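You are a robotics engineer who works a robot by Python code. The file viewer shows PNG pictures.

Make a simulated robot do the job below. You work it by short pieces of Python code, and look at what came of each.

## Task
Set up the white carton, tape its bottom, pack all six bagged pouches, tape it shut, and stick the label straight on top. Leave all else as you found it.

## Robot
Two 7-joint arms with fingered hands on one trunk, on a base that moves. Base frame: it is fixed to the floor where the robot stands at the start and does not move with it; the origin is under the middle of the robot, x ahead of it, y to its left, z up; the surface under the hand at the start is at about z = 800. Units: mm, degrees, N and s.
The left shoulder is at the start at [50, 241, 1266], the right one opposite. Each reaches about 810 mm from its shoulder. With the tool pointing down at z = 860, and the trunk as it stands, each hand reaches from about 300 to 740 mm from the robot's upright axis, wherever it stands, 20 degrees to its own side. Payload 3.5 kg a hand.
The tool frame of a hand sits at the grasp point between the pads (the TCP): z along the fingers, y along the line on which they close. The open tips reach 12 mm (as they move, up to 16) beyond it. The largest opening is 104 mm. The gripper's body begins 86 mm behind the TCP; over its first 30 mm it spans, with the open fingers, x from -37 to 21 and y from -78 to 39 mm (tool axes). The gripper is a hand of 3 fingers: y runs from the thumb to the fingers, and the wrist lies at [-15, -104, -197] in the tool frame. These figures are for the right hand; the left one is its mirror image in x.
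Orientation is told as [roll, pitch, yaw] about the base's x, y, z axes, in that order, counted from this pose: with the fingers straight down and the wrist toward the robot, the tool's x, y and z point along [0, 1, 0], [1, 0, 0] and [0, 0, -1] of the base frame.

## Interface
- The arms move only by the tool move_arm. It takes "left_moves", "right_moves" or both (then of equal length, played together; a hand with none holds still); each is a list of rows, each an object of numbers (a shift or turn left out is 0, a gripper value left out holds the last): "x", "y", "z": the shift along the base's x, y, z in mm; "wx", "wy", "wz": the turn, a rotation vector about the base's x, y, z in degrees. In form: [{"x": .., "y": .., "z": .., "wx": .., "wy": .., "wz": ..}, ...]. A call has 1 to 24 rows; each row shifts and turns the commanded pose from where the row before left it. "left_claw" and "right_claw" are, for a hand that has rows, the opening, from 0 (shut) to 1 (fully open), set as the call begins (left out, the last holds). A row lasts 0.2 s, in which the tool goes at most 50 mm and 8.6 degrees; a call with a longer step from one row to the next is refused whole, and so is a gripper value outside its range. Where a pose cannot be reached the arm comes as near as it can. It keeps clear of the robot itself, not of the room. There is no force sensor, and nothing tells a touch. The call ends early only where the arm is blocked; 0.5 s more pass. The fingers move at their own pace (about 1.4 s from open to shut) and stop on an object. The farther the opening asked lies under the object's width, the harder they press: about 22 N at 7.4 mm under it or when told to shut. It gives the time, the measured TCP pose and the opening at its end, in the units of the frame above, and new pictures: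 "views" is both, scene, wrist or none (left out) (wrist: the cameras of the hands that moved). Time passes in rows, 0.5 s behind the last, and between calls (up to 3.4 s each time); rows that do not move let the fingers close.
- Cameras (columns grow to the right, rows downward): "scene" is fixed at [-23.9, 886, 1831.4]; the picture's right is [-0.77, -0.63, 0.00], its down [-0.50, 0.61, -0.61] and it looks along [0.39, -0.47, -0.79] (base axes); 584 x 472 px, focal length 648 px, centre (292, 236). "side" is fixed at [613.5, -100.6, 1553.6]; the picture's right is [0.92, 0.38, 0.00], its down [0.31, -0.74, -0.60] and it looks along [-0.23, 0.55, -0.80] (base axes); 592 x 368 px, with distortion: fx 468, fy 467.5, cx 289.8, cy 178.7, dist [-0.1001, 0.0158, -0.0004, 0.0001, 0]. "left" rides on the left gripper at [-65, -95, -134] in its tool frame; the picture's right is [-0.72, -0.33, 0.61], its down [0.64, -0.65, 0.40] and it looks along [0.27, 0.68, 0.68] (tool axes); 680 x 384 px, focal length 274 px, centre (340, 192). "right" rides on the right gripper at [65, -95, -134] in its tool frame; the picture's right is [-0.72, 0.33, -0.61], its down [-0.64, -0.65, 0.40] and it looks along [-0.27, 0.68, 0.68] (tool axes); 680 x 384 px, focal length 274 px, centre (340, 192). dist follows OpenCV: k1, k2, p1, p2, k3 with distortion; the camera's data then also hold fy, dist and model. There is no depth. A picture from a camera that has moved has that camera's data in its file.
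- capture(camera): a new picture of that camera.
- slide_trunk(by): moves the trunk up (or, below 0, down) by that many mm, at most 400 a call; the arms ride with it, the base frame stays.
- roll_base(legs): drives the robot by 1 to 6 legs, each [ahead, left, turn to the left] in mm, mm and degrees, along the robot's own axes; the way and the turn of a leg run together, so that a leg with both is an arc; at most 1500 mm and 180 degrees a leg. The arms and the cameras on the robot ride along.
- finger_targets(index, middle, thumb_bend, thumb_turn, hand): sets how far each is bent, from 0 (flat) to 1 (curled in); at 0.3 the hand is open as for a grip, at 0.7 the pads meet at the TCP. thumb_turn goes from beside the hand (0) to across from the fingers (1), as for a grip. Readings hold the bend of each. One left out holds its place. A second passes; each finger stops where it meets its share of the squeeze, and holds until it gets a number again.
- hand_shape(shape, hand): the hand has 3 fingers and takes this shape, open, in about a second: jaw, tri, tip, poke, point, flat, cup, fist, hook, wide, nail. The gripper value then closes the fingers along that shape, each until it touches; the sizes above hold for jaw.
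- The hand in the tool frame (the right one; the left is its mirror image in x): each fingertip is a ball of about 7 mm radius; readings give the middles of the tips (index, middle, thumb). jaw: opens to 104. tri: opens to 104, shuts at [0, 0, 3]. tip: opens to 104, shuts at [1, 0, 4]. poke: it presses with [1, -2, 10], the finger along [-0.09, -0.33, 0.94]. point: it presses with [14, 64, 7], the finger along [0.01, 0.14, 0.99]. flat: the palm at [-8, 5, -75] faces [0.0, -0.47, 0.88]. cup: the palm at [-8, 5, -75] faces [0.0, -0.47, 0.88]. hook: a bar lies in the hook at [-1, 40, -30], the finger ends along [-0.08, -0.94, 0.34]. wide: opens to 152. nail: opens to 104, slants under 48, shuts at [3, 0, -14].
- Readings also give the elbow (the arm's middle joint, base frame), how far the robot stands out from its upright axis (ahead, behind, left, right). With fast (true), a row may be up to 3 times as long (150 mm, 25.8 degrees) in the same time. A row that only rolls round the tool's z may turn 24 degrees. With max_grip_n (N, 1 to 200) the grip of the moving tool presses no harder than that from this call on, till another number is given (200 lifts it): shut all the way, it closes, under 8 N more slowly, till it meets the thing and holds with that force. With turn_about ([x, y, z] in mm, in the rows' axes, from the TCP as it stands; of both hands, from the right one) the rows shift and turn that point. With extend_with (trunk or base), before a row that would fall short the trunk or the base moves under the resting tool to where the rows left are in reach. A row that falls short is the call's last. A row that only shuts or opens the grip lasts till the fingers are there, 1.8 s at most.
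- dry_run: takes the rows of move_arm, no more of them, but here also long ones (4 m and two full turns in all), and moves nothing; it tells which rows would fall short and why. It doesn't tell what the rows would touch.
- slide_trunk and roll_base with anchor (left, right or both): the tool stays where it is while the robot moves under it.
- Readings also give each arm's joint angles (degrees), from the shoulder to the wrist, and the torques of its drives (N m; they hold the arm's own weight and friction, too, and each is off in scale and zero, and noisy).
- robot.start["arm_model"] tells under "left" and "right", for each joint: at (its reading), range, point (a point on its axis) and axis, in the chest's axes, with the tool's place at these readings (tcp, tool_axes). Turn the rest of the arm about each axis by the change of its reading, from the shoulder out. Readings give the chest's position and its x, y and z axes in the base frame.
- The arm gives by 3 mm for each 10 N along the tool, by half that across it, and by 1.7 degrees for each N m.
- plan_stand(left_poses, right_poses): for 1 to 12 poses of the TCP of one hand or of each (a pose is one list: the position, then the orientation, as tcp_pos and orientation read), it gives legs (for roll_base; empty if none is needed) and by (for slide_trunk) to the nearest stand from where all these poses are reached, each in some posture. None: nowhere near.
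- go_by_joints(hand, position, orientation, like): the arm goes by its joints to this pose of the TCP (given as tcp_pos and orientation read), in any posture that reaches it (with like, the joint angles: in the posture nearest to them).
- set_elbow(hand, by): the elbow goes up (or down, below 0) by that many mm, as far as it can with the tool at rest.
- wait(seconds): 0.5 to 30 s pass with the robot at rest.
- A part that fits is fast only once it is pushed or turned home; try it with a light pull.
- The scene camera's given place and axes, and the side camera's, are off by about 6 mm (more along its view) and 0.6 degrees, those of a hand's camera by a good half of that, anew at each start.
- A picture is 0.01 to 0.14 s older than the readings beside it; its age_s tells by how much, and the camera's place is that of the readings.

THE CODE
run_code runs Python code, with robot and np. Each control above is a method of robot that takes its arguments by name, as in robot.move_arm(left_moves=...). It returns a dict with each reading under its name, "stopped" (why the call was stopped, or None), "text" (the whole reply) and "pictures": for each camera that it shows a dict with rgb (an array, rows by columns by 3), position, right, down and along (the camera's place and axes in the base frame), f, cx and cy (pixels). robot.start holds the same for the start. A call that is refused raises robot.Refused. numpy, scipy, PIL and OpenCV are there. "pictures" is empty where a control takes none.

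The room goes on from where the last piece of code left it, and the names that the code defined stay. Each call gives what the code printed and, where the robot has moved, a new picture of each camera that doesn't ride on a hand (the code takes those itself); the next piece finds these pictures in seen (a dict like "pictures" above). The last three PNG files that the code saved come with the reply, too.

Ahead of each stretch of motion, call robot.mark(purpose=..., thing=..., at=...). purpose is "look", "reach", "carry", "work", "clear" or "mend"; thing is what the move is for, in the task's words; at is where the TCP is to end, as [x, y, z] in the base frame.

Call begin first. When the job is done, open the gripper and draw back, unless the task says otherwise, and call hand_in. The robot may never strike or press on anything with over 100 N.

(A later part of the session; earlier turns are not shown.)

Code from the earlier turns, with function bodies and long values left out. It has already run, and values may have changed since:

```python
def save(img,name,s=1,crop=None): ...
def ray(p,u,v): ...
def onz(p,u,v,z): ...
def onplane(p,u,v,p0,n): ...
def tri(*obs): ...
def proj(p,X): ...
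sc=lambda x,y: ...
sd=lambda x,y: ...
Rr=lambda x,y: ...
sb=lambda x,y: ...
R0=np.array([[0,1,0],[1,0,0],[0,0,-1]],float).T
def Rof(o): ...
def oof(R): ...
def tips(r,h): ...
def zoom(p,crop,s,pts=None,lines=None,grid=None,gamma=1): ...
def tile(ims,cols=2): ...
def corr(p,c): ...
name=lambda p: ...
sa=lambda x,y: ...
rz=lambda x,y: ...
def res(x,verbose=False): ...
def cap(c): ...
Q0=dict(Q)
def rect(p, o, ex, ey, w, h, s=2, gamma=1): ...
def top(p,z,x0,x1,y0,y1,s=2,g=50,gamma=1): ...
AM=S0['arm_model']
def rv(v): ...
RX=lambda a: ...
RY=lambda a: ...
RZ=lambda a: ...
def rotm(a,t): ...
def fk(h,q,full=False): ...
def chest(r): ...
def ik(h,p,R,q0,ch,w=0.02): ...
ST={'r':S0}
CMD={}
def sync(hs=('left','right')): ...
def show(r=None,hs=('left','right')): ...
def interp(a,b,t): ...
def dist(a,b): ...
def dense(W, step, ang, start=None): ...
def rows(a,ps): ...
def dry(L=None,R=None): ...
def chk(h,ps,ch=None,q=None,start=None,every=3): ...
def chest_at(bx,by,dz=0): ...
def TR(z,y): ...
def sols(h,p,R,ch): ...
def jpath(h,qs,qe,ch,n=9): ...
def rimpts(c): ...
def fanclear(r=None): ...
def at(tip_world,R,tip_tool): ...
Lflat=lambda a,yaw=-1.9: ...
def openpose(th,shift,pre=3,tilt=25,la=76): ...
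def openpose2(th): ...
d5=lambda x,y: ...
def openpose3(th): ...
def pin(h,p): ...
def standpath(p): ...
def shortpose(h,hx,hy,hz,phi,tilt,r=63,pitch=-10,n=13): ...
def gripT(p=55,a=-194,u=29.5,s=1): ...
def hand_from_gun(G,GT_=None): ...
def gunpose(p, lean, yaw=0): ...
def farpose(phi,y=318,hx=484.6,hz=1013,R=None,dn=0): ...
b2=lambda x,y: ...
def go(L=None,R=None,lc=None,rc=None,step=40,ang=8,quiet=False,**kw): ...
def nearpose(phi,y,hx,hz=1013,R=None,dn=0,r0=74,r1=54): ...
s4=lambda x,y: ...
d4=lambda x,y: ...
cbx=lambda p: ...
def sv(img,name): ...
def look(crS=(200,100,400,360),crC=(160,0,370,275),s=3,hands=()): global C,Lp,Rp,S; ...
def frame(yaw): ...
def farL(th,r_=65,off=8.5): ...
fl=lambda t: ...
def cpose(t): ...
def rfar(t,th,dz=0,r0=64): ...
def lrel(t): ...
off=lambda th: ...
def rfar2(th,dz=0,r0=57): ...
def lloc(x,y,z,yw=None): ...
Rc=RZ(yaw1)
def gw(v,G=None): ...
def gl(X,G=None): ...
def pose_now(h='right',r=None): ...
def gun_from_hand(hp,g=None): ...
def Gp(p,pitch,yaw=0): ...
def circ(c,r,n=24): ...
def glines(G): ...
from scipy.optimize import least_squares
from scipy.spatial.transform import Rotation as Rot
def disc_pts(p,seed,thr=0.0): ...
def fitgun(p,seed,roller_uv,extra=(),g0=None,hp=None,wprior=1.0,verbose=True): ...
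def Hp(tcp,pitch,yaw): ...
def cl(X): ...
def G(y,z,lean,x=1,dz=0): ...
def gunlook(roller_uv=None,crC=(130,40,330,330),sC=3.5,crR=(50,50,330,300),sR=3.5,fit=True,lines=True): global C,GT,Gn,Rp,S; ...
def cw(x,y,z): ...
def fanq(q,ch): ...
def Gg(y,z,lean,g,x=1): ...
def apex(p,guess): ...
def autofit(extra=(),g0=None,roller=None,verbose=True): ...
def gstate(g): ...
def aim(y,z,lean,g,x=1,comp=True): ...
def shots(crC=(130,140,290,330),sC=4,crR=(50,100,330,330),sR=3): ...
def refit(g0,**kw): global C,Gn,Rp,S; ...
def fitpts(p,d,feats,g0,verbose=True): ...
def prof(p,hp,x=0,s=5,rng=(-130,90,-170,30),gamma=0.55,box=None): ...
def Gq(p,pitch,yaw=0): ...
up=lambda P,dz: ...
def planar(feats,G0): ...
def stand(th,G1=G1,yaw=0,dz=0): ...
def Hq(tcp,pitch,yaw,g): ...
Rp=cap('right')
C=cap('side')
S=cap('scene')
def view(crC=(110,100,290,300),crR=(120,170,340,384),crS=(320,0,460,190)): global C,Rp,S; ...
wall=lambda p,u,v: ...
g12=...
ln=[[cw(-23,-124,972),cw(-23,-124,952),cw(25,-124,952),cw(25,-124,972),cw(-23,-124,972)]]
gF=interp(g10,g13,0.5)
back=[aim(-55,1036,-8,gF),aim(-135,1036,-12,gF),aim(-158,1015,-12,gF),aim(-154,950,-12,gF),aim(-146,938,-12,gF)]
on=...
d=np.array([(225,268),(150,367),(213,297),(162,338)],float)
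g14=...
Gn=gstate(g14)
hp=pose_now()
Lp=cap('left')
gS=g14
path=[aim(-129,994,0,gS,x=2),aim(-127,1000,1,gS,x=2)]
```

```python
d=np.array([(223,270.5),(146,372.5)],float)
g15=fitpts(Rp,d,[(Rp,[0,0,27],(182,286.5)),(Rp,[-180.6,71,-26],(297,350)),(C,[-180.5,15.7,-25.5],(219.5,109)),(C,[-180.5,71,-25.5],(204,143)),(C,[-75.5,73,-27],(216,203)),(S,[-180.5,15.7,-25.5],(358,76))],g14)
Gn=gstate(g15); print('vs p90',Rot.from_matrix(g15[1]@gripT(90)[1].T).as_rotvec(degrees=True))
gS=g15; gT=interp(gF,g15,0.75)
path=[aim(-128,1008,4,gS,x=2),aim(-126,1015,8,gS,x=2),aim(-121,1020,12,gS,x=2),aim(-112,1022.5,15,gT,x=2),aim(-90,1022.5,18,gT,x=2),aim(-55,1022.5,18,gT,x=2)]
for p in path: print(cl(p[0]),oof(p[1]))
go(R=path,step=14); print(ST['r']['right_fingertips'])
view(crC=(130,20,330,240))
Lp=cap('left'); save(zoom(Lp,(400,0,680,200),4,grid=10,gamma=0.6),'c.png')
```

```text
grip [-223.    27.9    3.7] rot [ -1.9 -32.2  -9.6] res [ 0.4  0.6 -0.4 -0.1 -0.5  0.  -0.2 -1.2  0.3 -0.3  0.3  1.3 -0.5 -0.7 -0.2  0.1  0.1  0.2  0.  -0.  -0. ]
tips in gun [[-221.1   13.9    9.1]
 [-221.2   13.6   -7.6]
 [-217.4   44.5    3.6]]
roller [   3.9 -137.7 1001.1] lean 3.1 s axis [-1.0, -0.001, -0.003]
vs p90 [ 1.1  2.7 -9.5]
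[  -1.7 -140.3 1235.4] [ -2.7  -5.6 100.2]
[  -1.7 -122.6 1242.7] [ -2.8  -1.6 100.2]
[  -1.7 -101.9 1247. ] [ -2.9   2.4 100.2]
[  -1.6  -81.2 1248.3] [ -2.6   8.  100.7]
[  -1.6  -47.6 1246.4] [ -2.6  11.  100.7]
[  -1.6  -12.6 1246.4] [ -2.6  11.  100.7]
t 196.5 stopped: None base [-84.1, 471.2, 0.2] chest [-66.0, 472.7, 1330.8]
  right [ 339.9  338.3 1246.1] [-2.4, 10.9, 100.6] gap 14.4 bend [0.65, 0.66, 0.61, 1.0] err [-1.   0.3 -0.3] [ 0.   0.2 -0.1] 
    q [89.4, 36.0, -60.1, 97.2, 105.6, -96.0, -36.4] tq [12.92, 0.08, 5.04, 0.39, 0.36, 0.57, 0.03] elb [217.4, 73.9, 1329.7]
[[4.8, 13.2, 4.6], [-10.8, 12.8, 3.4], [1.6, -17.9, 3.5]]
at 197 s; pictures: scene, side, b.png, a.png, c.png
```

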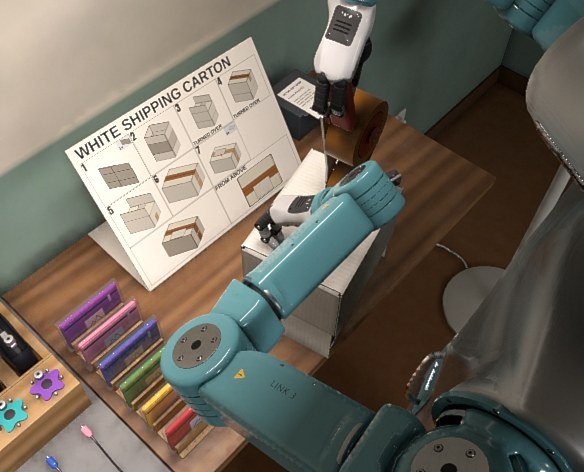

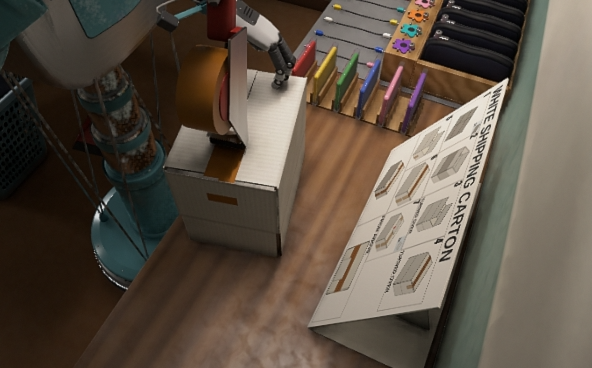

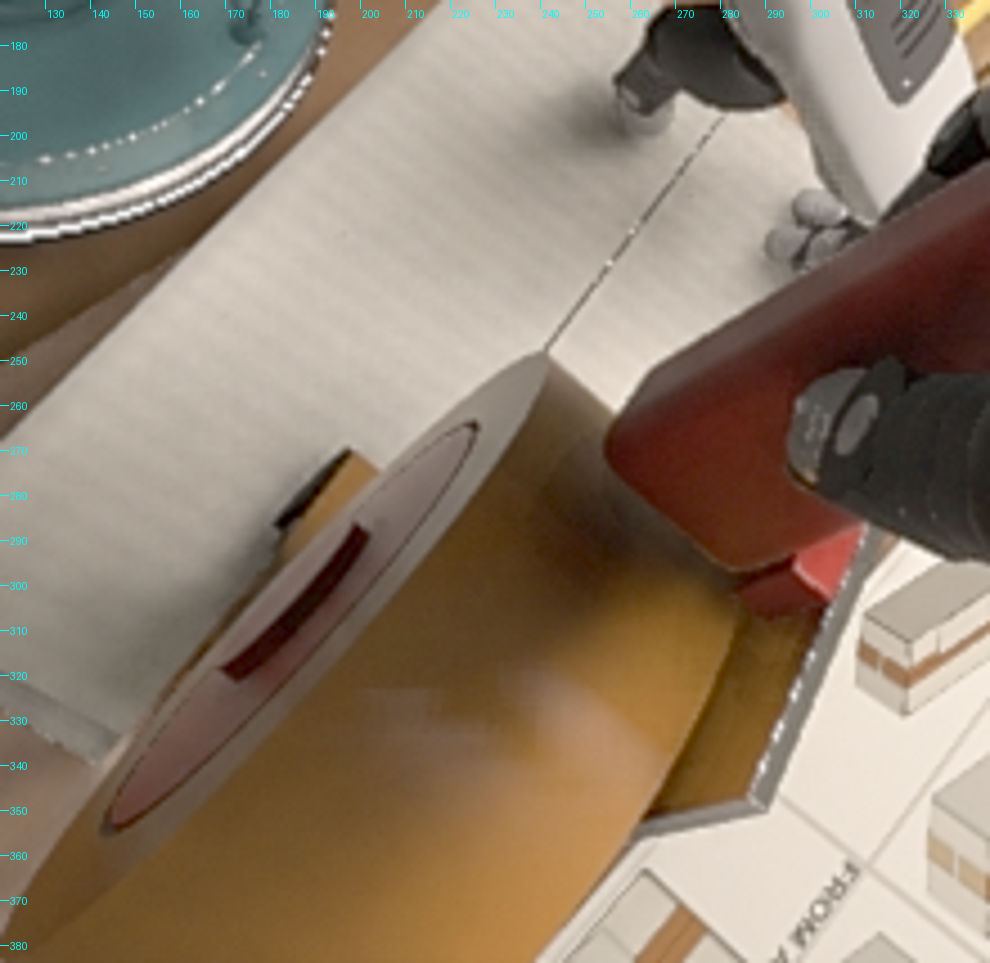

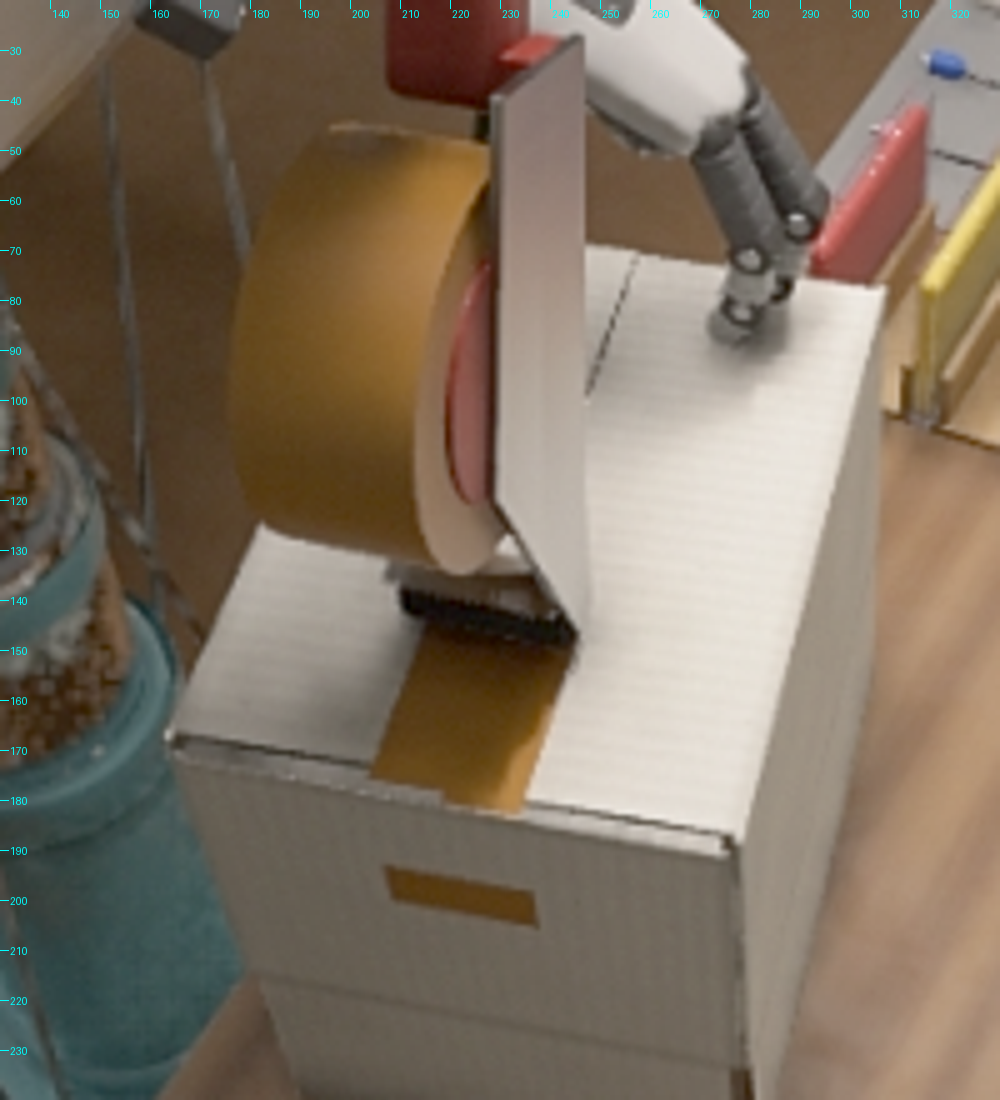

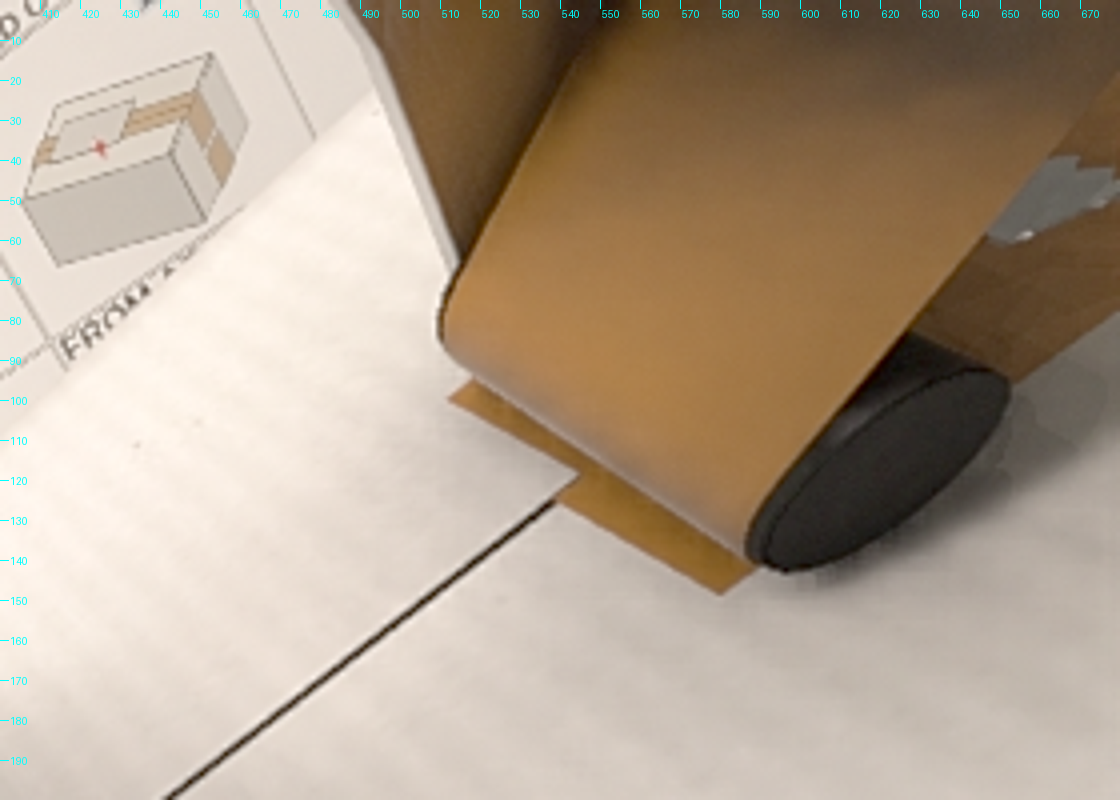

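```python
d=np.array([(226,264),(143,354.5)],float)
g16=fitpts(Rp,d,[(Rp,[0,0,27],(189,279)),(Rp,[-180.6,71,-26],(288.5,349)),(C,[-180.5,15.7,-25.5],(245.5,27.5)),(C,[-180.5,71,-25.5],(229,39.5)),(C,[-75.5,73,-27],(229.5,121)),(Lp,[0,0,27],(621,117.5))],gT)
Gn=gstate(g16); print('vs p90',Rot.from_matrix(g16[1]@gripT(90)[1].T).as_rotvec(degrees=True))
pR,RR=CMD['right']
robot.mark(purpose='work',thing='tape on the bottom seam',at=[float(x) for x in pR+Rc@np.array([0,75,0])])
go(R=[(pR+Rc@np.array([1,72,-0.7]),RR)],step=15); print(ST['r']['right_fingertips'])
view(crC=(130,0,330,220))
Lp=cap('left'); save(zoom(Lp,(300,0,680,384),2.5,grid=10,gamma=0.6),'c.png')
```

```text
grip [-222.7   29.7    3.9] rot [ -6.8 -32.4  -6.2] res [ 2.4  0.2 -1.1  2.6 -0.7  1.3  0.2 -2.3  0.3 -1.2 -0.1 -2.1 -0.2  1.7  2.3  0.2  0.1  0.  -0.1  0.  -0. ]
tips in gun [[-219.7   16.4    9.5]
 [-221.6   15.8   -6. ]
 [-216.7   47.1    3.9]]
roller [   1.7  -55.7 1025.7] lean 18.7 s axis [-0.996, 0.088, -0.019]
vs p90 [-4.5  2.5 -7.9]
t 198.0 stopped: None base [-84.1, 471.2, 0.2] chest [-66.2, 472.5, 1329.7]
  right [ 327.9  409.4 1246.2] [-2.6, 11.0, 100.6] gap 14.4 bend [0.65, 0.66, 0.61, 1.0] err [-0.1  0.5  0.5] [-0.  -0.  -0.1] 
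    q [91.9, 26.5, -63.4, 96.7, 103.3, -92.1, -28.2] tq [12.99, -0.24, 4.94, -0.12, 0.22, 0.62, 0.01] elb [238.3, 118.0, 1334.0]
[[4.8, 13.2, 4.6], [-10.8, 12.8, 3.4], [0.9, -18.5, 2.8]]
at 198 s; pictures: scene, side, b.png, a.png, c.png
```

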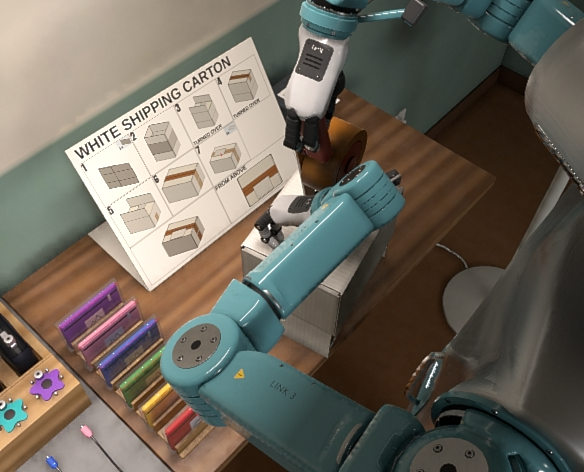

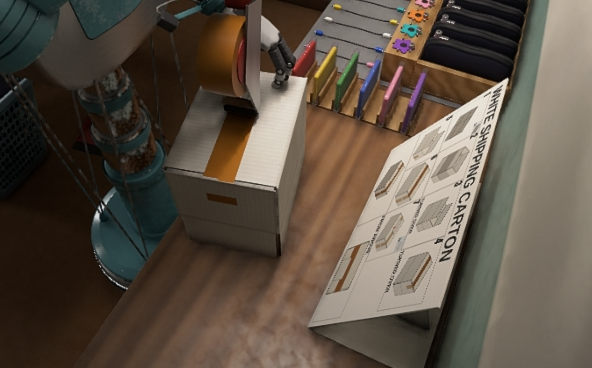

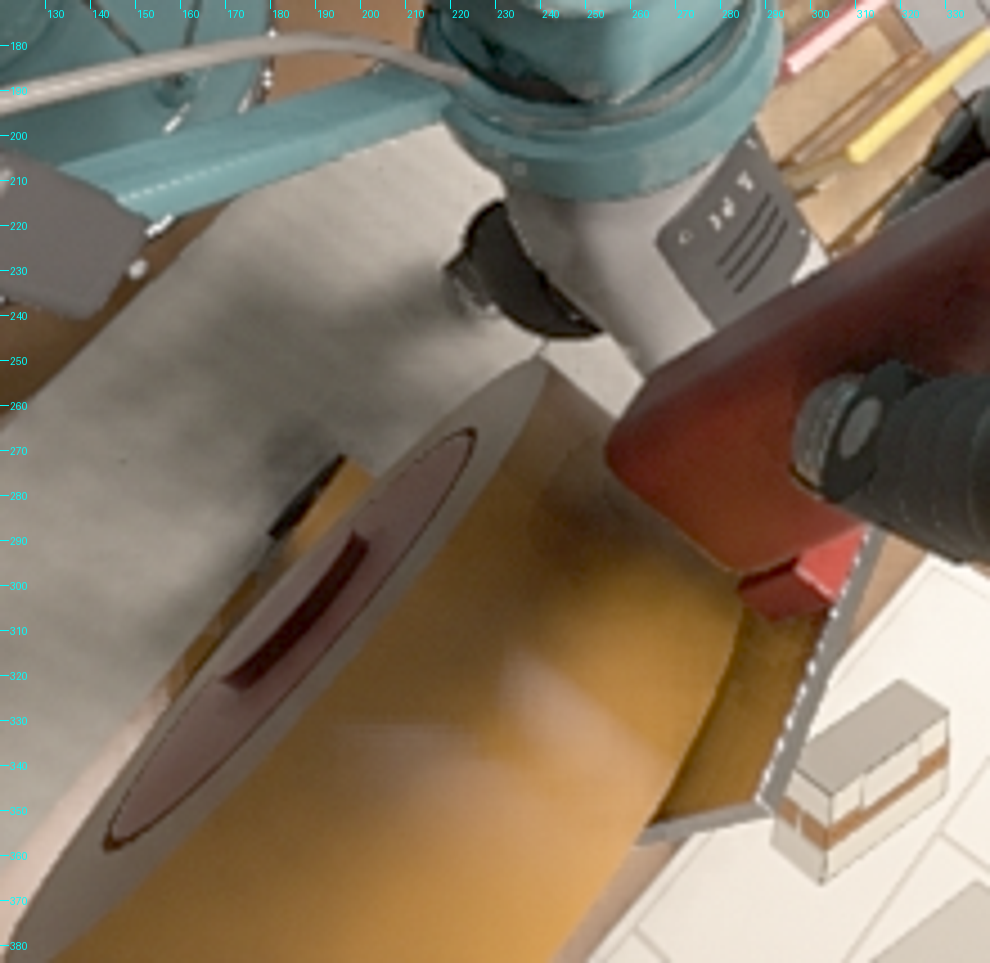

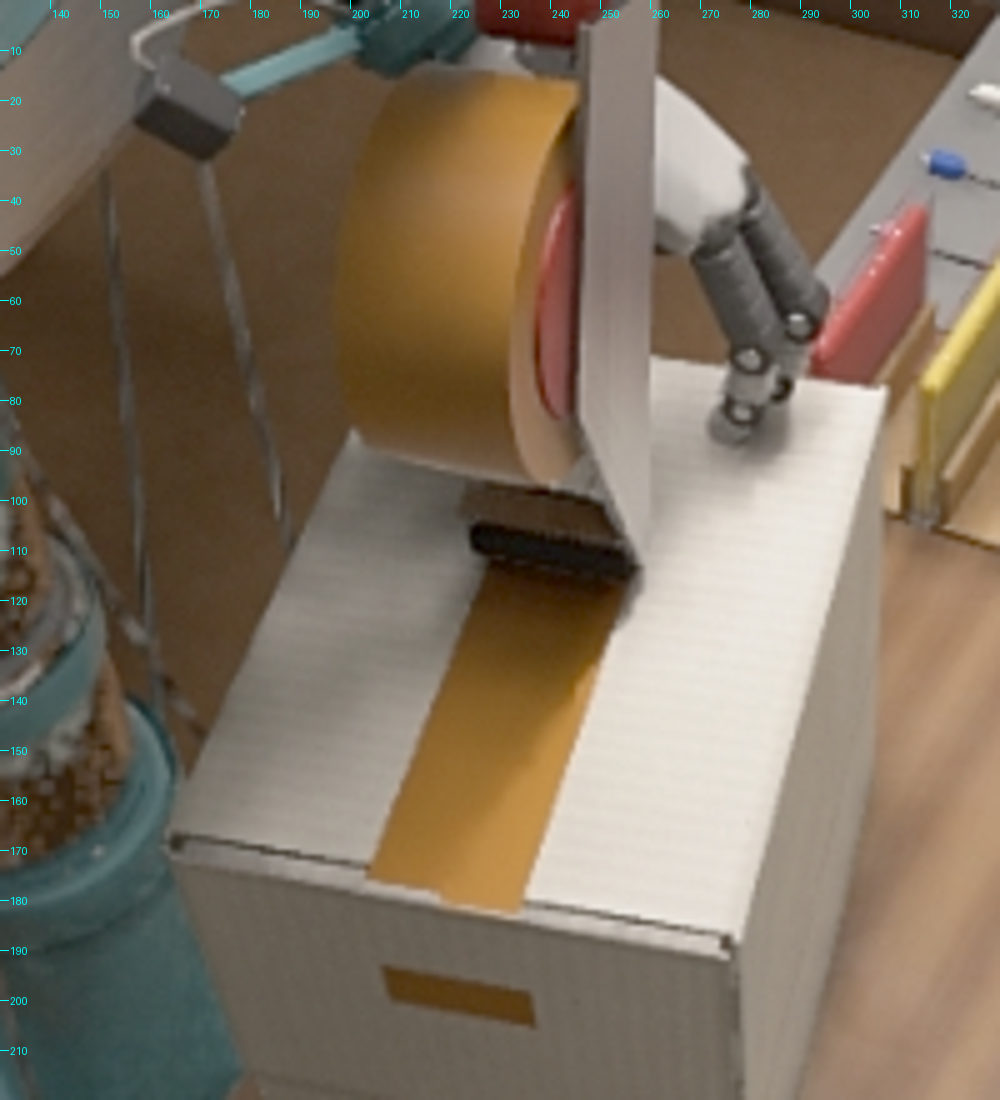

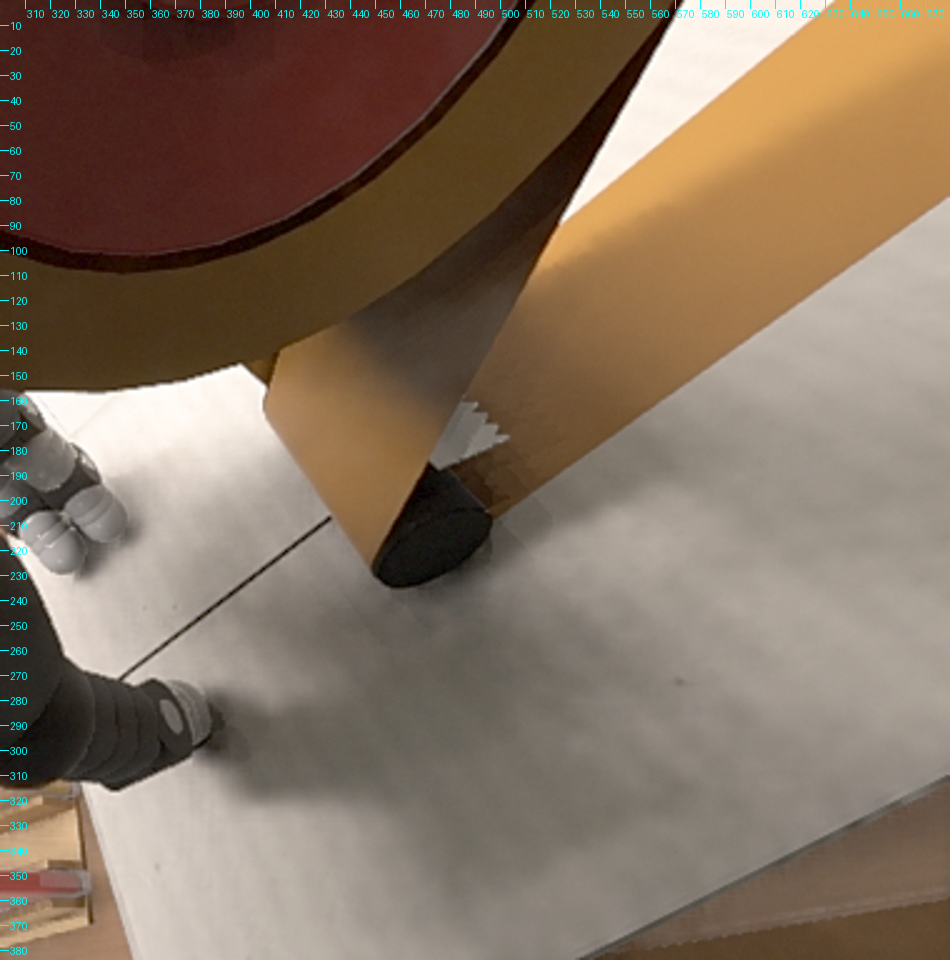

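```python
gT=g16
def Lh(x,y,z,yaw,tilt): return (cw(x,y,z),Rc@RY(-tilt)@RZ(yaw)@R0)
print(cl(CMD['left'][0]))
Lpath=[Lh(-8,88,1040,0,0),Lh(-50,92,1048,-15,5),Lh(-72,84,1046,-55,15),Lh(-64,55,1038,-90,22),Lh(-56,42,1024,-90,22)]
print(oof(Lpath[-1][1]))
ql=chk('left',Lpath)
gM=(gF[0],RZ(6.5)@gF[1])
print(Rot.from_matrix(gM[1]@gripT(90)[1].T).as_rotvec(degrees=True))
Rpath=[aim(70,1022,22,gT),aim(116,1022,28,gT),aim(134,1012,40,gM),aim(133,960,40,gM)]
qr=chk('right',Rpath,every=1)
def arms(ql,qr,ch=None):
    ch=ch or chest(ST['r']); out=[]
    for h,q in(('left',ql),('right',qr)):
        x,Rt,ps,ax=fk(h,np.array(q),True); Pw=ch[0]+ps@ch[1].T; T=ch[0]+ch[1]@x
        out.append(np.array([a+(b-a)*t for a,b in((Pw[1],Pw[3]),(Pw[3],Pw[5]),(Pw[5],T)) for t in np.linspace(0,1,12)]))
    D=np.linalg.norm(out[0][:,None]-out[1][None],axis=2); i,j=np.unravel_index(D.argmin(),D.shape); return D.min().round(),out[0][i],out[1][j]
print(arms(ql,qr))
```

```text
[  10.2   84.8 1020. ]
[ 22.    0.  -78.9]
l 0 [ 315.  436. 1040.] [  80.    4.  -96.  107.   41. -102.  111.] e0.0 elb [ 248.  707. 1256.]
l 3 [ 267.  427. 1047.] [  95.    3. -112.  123.   38.  -89.  110.] e0.0 elb [ 256.  702. 1328.]
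l 6 [ 258.  410. 1043.] [  92.   10. -112.  126.   28.  -71.   74.] e0.0 elb [ 255.  737. 1315.]
l 9 [ 277.  381. 1024.] [  87.    9. -108.  115.   35.  -56.   39.] e0.0 elb [ 253.  736. 1288.]
[-1.2  1.6  7. ]
r 0 [ 320.  441. 1244.] [ 97.  22. -71.  94. 106. -88. -29.] e0.0 elb [ 243.  145. 1359.]
r 1 [ 313.  474. 1243.] [101.  16. -75.  90. 108. -86. -29.] e0.0 elb [ 248.  175. 1377.]
r 2 [ 306.  507. 1239.] [104.   9. -80.  86. 109. -84. -27.] e0.0 elb [ 249.  211. 1393.]
r 3 [ 300.  541. 1236.] [107.   2. -84.  80. 110. -84. -26.] e0.0 elb [ 246.  251. 1406.]
r 4 [ 294.  571. 1220.] [112. -13. -91.  67. 110. -89. -25.] e0.0 elb [ 226.  328. 1422.]
r 5 [ 288.  602. 1204.] [109. -21. -90.  62. 101. -95. -21.] e23.4 elb [ 215.  367. 1403.]
r 6 [ 289.  601. 1152.] [100. -21. -90.  63.  93. -95. -19.] e21.4 elb [ 223.  367. 1362.]
(np.float64(55.0), array([ 227.9,  616. , 1253.6]), array([ 282.4,  612.2, 1250.7]))
at 198 s; pictures: none, as the robot has not moved
```

```python
c,A=chest(ST['r']); b0=np.array([-84.1,471.2,0])
def chAt(bx,by,hd,dz=0): return (np.array([bx,by,0])+RZ(hd)@(c-b0)+[0,0,dz],RZ(hd)@A)
def ik2(h,p,R,q0,ch,elbz=None,we=0.02):
    cc,AA=ch;pl=AA.T@(np.array(p)-cc);Rl=AA.T@R;rg=np.array(AM[h]['range']);mid=rg.mean(1);half=(rg[:,1]-rg[:,0])/2
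    def f(q):
        x,Rt,ps,ax=fk(h,q,True);return np.r_[x-pl,np.degrees(Rot.from_matrix(Rt@Rl.T).as_rotvec())*3,0.005*(q-q0),1.5*((q-mid)/half)**5,we*((cc+AA@ps[3])[2]-elbz)]
    s=least_squares(f,np.clip(q0,rg[:,0]+2.1,rg[:,1]-2.1),bounds=(rg[:,0]+2,rg[:,1]-2),max_nfev=80)
    return s.x,np.linalg.norm(s.fun[:6])
def jp(h,q,ch): x,Rt,ps,ax=fk(h,q,True); Pw=ch[0]+ps@ch[1].T; return Pw[3].round(),Pw[5].round()
for bx,by,hd,dz in [(-84,620,0,0),(-150,620,0,0),(-150,680,0,0),(-150,680,-15,0),(-120,700,-25,0),(-150,620,0,60),(-180,650,-10,0)]:
    ch=chAt(bx,by,hd,dz); print('base',bx,by,hd,dz)
    qrs=[]
    for P_ in (aim(17,1022,19,gT),aim(134,1012,40,gM),aim(133,960,40,gM)):
        q_,e=ik('right',*P_,np.array([90,20,-60,95,100,-90,-28.]),ch); qrs.append(q_); print('   R',q_.round(),'e%.1f'%e,*jp('right',q_,ch))
    for yw,tl in ((-90,22),(-90,45),(-45,40)):
        q_,e=ik2('left',*Lh(-56,42,1024,yw,tl),np.array([40,10,-50,110,10,-70,30.]),ch,1050,0.01)
        print('   L',yw,tl,q_.round(),'e%.1f'%e,*jp('left',q_,ch),[arms(q_,x,ch)[0] for x in qrs])
```

```text
base -84 620 0 0
   R [ 94.  49. -66.  99. 115. -97. -50.] e0.0 [ 173.  171. 1344.] [ 353.  352. 1459.]
   R [110.   2. -93.  90. 104. -98. -16.] e0.0 [ 244.  399. 1417.] [ 285.  676. 1415.]
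   R [103.   2. -94.  92.  97. -95. -14.] e0.0 [ 252.  398. 1380.] [ 285.  675. 1363.]
   L -90 22 [ 48. -19. -73.  82.  18. -73.  -2.] e0.0 [ 156.  739. 1140.] [ 198.  472. 1212.] [np.float64(139.0), np.float64(112.0), np.float64(110.0)]
   L -90 45 [ 40. -20. -81.  85. -10. -74.  -4.] e0.0 [ 121.  732. 1112.] [ 131.  459. 1174.] [np.float64(190.0), np.float64(174.0), np.float64(164.0)]
   L -45 40 [ 38. -21. -90.  81. -33. -82.  49.] e11.6 [ 109.  727. 1106.] [  92.  449. 1132.] [np.float64(216.0), np.float64(207.0), np.float64(191.0)]
base -150 620 0 0
   R [ 97.  40. -71.  79. 112. -99. -60.] e0.0 [ 136.  209. 1356.] [ 353.  352. 1459.]
   R [108.  -1. -94.  72. 100. -99. -30.] e0.0 [ 179.  417. 1405.] [ 285.  676. 1415.]
   R [101.  -1. -95.  75.  94. -96. -28.] e0.0 [ 187.  413. 1370.] [ 285.  675. 1363.]
   L -90 22 [ 55. -20. -69.  69.  26. -65.  -9.] e0.0 [ 110.  734. 1167.] [ 198.  472. 1212.] [np.float64(139.0), np.float64(127.0), np.float64(131.0)]
   L -90 45 [ 46. -20. -76.  75.  -4. -65.  -6.] e0.0 [  81.  732. 1135.] [ 131.  459. 1174.] [np.float64(190.0), np.float64(187.0), np.float64(181.0)]
   L -45 40 [ 49. -21. -90.  73. -23. -76.  55.] e10.7 [  83.  727. 1140.] [  91.  448. 1133.] [np.float64(215.0), np.float64(213.0), np.float64(203.0)]
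base -150 680 0 0
   R [  98.   46.  -73.   77.  114. -102.  -68.] e0.0 [ 116.  243. 1359.] [ 353.  352. 1459.]
   R [108.  10. -94.  84. 100. -99. -30.] e0.0 [ 180.  417. 1407.] [ 285.  676. 1415.]
   R [102.  11. -95.  86.  94. -96. -28.] e0.0 [ 187.  413. 1372.] [ 285.  675. 1363.]
   L -90 22 [ 70. -21. -90.  62.  40. -46.   8.] e28.1 [ 138.  787. 1224.] [ 194.  514. 1201.] [np.float64(160.0), np.float64(110.0), np.float64(113.0)]
   L -90 45 [ 60. -21. -90.  70.   6. -54.  10.] e32.3 [ 115.  787. 1180.] [ 137.  509. 1166.] [np.float64(197.0), np.float64(162.0), np.float64(159.0)]
   L -45 40 [ 50. -21. -90.  71. -23. -65.  57.] e49.2 [  85.  787. 1143.] [ 101.  508. 1129.] [np.float64(217.0), np.float64(206.0), np.float64(187.0)]
base -150 680 -15 0
   R [ 101.   18.  -76.   49.  112. -104.  -82.] e0.0 [  90.  301. 1378.] [ 353.  352. 1459.]
   R [107. -11. -92.  63.  97. -99. -44.] e0.0 [ 120.  451. 1399.] [ 285.  676. 1415.]
   R [100. -11. -93.  66.  92. -96. -42.] e0.0 [ 126.  445. 1365.] [ 285.  675. 1363.]
   L -90 22 [ 54. -16. -62.  68.  18. -68.  -3.] e0.0 [ 142.  741. 1161.] [ 198.  472. 1212.] [np.float64(139.0), np.float64(116.0), np.float64(117.0)]
   L -90 45 [ 49. -18. -71.  71.  -8. -70.   0.] e0.0 [ 117.  736. 1141.] [ 131.  459. 1174.] [np.float64(190.0), np.float64(171.0), np.float64(165.0)]
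   L -45 40 [ 56. -21. -90.  65. -18. -83.  62.] e7.0 [ 123.  718. 1165.] [  91.  441. 1135.] [np.float64(214.0), np.float64(185.0), np.float64(178.0)]
base -120 700 -25 0
   R [ 102.    5.  -77.   38.  112. -107.  -91.] e0.1 [  83.  341. 1385.] [ 353.  352. 1459.]
   R [108. -17. -91.  64.  98. -98. -47.] e0.1 [ 108.  460. 1401.] [ 285.  676. 1415.]
   R [101. -17. -93.  66.  91. -95. -45.] e0.0 [ 114.  454. 1366.] [ 285.  675. 1363.]
   L -90 22 [ 47. -11. -56.  80.   9. -77.   1.] e0.0 [ 179.  740. 1132.] [ 198.  472. 1212.] [np.float64(139.0), np.float64(103.0), np.float64(100.0)]
   L -90 45 [ 44. -13. -67.  79. -14. -78.   2.] e0.0 [ 156.  732. 1121.] [ 131.  459. 1174.] [np.float64(190.0), np.float64(156.0), np.float64(145.0)]
   L -45 40 [ 44. -20. -75.  67. -35. -88.  54.] e0.0 [ 130.  707. 1128.] [  89.  430. 1134.] [np.float64(216.0), np.float64(188.0), np.float64(174.0)]
base -150 620 0 60
   R [ 88.  42. -69.  83. 107. -95. -62.] e0.0 [ 132.  201. 1379.] [ 353.  352. 1459.]
   R [100.  -1. -95.  75.  93. -96. -28.] e0.0 [ 187.  414. 1424.] [ 285.  676. 1415.]
   R [ 93.  -1. -96.  75.  87. -94. -27.] e0.0 [ 190.  413. 1388.] [ 285.  675. 1363.]
   L -90 22 [ 48. -21. -69.  61.  21. -56. -13.] e0.1 [  88.  729. 1204.] [ 198.  472. 1212.] [np.float64(139.0), np.float64(134.0), np.float64(140.0)]
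   L -90 45 [ 39. -21. -75.  66. -11. -56.  -6.] e0.0 [  54.  728. 1174.] [ 131.  459. 1174.] [np.float64(190.0), np.float64(193.0), np.float64(192.0)]
   L -45 40 [ 41. -21. -90.  64. -32. -67.  59.] e14.0 [  57.  727. 1177.] [  91.  453. 1135.] [np.float64(215.0), np.float64(220.0), np.float64(214.0)]
base -180 650 -10 0
   R [ 101.   18.  -75.   47.  110. -104.  -80.] e0.0 [  92.  293. 1378.] [ 353.  352. 1459.]
   R [ 106.  -14.  -92.   52.   96. -100.  -48.] e0.1 [ 108.  461. 1392.] [ 285.  676. 1415.]
   R [ 99. -13. -93.  55.  90. -97. -45.] e0.0 [ 114.  454. 1359.] [ 285.  675. 1363.]
   L -90 22 [ 55. -17. -61.  65.  22. -65. -10.] e0.0 [ 109.  734. 1168.] [ 198.  472. 1212.] [np.float64(139.0), np.float64(128.0), np.float64(131.0)]
   L -90 45 [ 49. -17. -70.  71.  -5. -65.  -5.] e0.0 [  85.  733. 1141.] [ 131.  459. 1174.] [np.float64(190.0), np.float64(185.0), np.float64(180.0)]
   L -45 40 [ 56. -21. -89.  63. -17. -78.  60.] e1.8 [  90.  711. 1167.] [  89.  433. 1135.] [np.float64(216.0), np.float64(205.0), np.float64(199.0)]
at 198 s; pictures: none, as the robot has not moved
```

```python
ch=chAt(-125,560,0)
ql0=np.array(ST['r']['left_joint angles']);qr0=np.array(ST['r']['right_joint angles']);print(ql0,qr0)
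q_,e=ik('left',*CMD['left'],ql0,ch);print('L now',q_.round(),e,*jp('left',q_,ch)); ql1=q_
q_,e=ik('right',*CMD['right'],qr0,ch);print('R now',q_.round(),e,*jp('right',q_,ch)); qr1=q_
Lpath=[Lh(-8,88,1040,0,0),Lh(-50,92,1048,-15,10),Lh(-72,88,1046,-55,28),Lh(-66,66,1038,-90,42),Lh(-55,58,1024,-90,42)]
ql=chk('left',Lpath,ch=ch,q=ql1)
qr=chk('right',Rpath,ch=ch,q=qr1,every=1)
print(arms(ql,qr,ch))
print(robot.plan_stand(left_poses=[[*map(float,Lpath[-1][0]),*map(float,oof(Lpath[-1][1]))]],right_poses=[[*map(float,p),*map(float,oof(R))] for p,R in Rpath]))
```

```text
[  65.     4.6  -83.8  103.    25.8 -106.7   97. ] [ 91.9  26.5 -63.4  96.7 103.3 -92.1 -28.2]
L now [ 72. -13. -88.  73.  31. -94.  95.] 0.025178934045584363 [ 181.  707. 1225.] [ 228.  431. 1217.]
R now [ 96.  37. -69.  89. 110. -93. -45.] 0.007345497297460617 [ 168.  159. 1352.] [ 346.  346. 1460.]
l 0 [ 315.  436. 1040.] [ 78. -12. -92.  79.  39. -96. 101.] e0.0 elb [ 191.  709. 1253.]
l 3 [ 266.  429. 1047.] [  84.  -10. -105.  100.   30.  -93.   97.] e0.0 elb [ 200.  721. 1278.]
l 6 [ 256.  416. 1043.] [  80.   -6. -107.  107.   16.  -81.   60.] e0.0 elb [ 201.  746. 1255.]
l 9 [ 275.  397. 1024.] [  73.   -5. -102.   99.   15.  -70.   26.] e0.0 elb [ 190.  748. 1221.]
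r 0 [ 320.  441. 1244.] [100.  33. -75.  89. 112. -90. -44.] e0.0 elb [ 178.  179. 1369.]
r 1 [ 313.  474. 1243.] [103.  28. -80.  88. 114. -88. -43.] e0.0 elb [ 187.  203. 1383.]
r 2 [ 306.  507. 1239.] [106.  22. -84.  87. 114. -86. -39.] e0.0 elb [ 195.  233. 1397.]
r 3 [ 300.  541. 1236.] [108.  16. -87.  84. 113. -85. -36.] e0.0 elb [ 201.  268. 1408.]
r 4 [ 294.  571. 1220.] [112.   3. -95.  77. 111. -88. -31.] e0.0 elb [ 199.  336. 1428.]
r 5 [ 288.  602. 1204.] [ 114.  -13. -101.   64.  110.  -94.  -29.] e0.0 elb [ 185.  415. 1425.]
r 6 [ 289.  601. 1152.] [ 107.  -12. -103.   67.  105.  -90.  -26.] e0.0 elb [ 194.  412. 1395.]
(np.float64(120.0), array([ 170.8,  649.1, 1206.3]), array([ 287.7,  621. , 1210. ]))
{'stopped': None, 'text': 'legs: [[0.0, 150.0, 0.0]]\nby: -100.0', 'legs': [[0.0, 150.0, 0.0]], 'by': -100.0, 'pictures': {}}
at 198 s; pictures: scene, side
```

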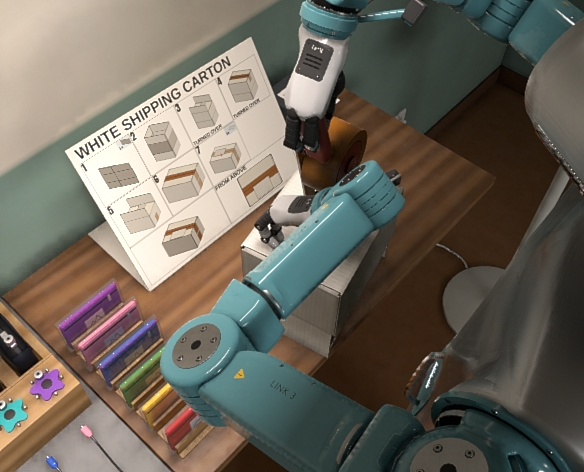

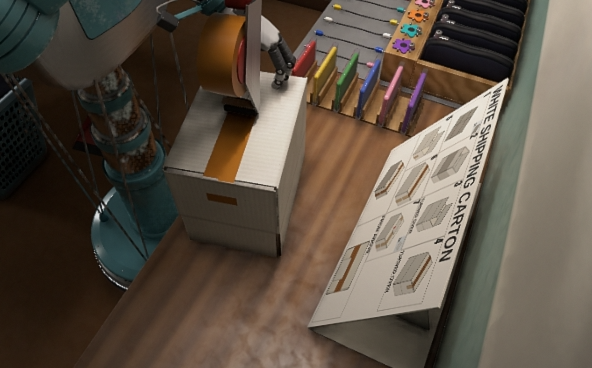

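```python
save(zoom(C,(0,40,190,310),3.5,grid=20,gamma=0.45),'a.png')
for uv in [(37,160),(25,190),(0,195),(30,100),(30,80)]: print(uv,onz(C,*uv,0),onz(C,*uv,300))
for uv in [(92,240),(105,275),(128,288),(110,195)]: print('base',uv,onz(C,*uv,100),onz(C,*uv,200))
```

```text
(37, 160) [-888.8  639.3    0. ] [-599.7  496.2  300. ]
(25, 190) [-827.8  489.9    0. ] [-550.4  375.6  300. ]
(0, 195) [-913.2  426.7    0. ] [-619.4  324.6  300. ]
(30, 100) [-1185.1   927.6     0. ] [-838.8  728.9  300. ]
(30, 80) [-1289.3  1044.      0. ] [-922.9  822.8  300. ]
base (92, 240) [-348.3  373.8  100. ] [-282.5  341.   200. ]
base (105, 275) [-224.1  278.1  100. ] [-166.7  251.9  200. ]
base (128, 288) [-123.8  269.4  100. ] [-73.3 243.8 200. ]
base (110, 195) [-402.1  564.1  100. ] [-332.5  518.3  200. ]
at 198 s; pictures: a.png
```

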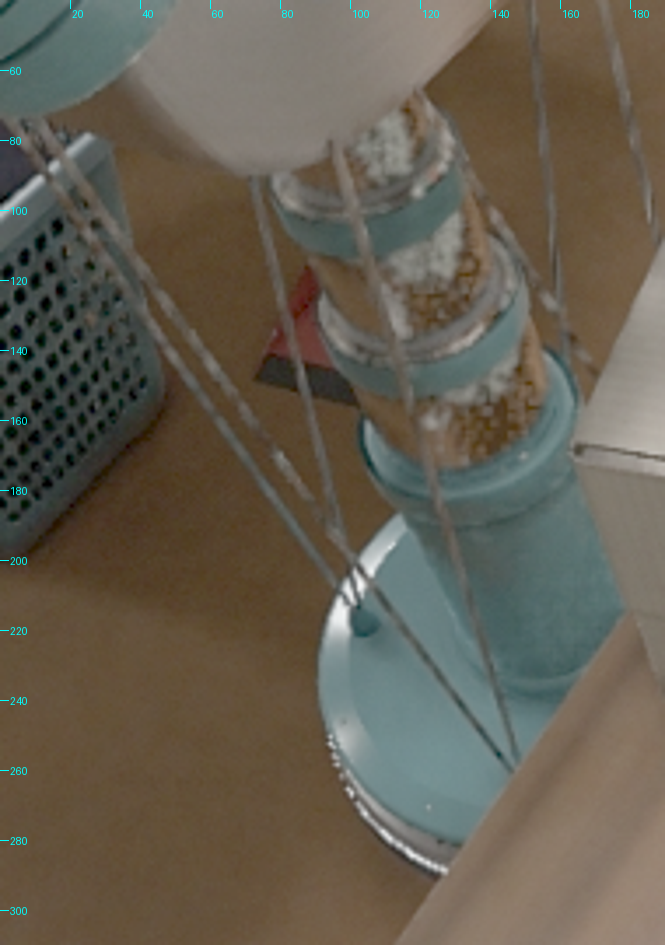

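```python
for uv in [(73,149),(102,156),(88,116)]: print(uv,onz(C,*uv,0),onz(C,*uv,40))
save(zoom(Rp,(0,0,340,384),3,grid=20,gamma=0.5),'a.png')
save(zoom(Q0['side'],(0,0,300,368),3,grid=20,gamma=0.5),'b.png')
```

```text
(73, 149) [-775.4  752.8    0. ] [-739.7  730.8   40. ]
(102, 156) [-627.3  769.3    0. ] [-595.5  746.9   40. ]
(88, 116) [-838.1  946.     0. ] [-800.8  919.    40. ]
at 198 s; pictures: a.png, b.png
```

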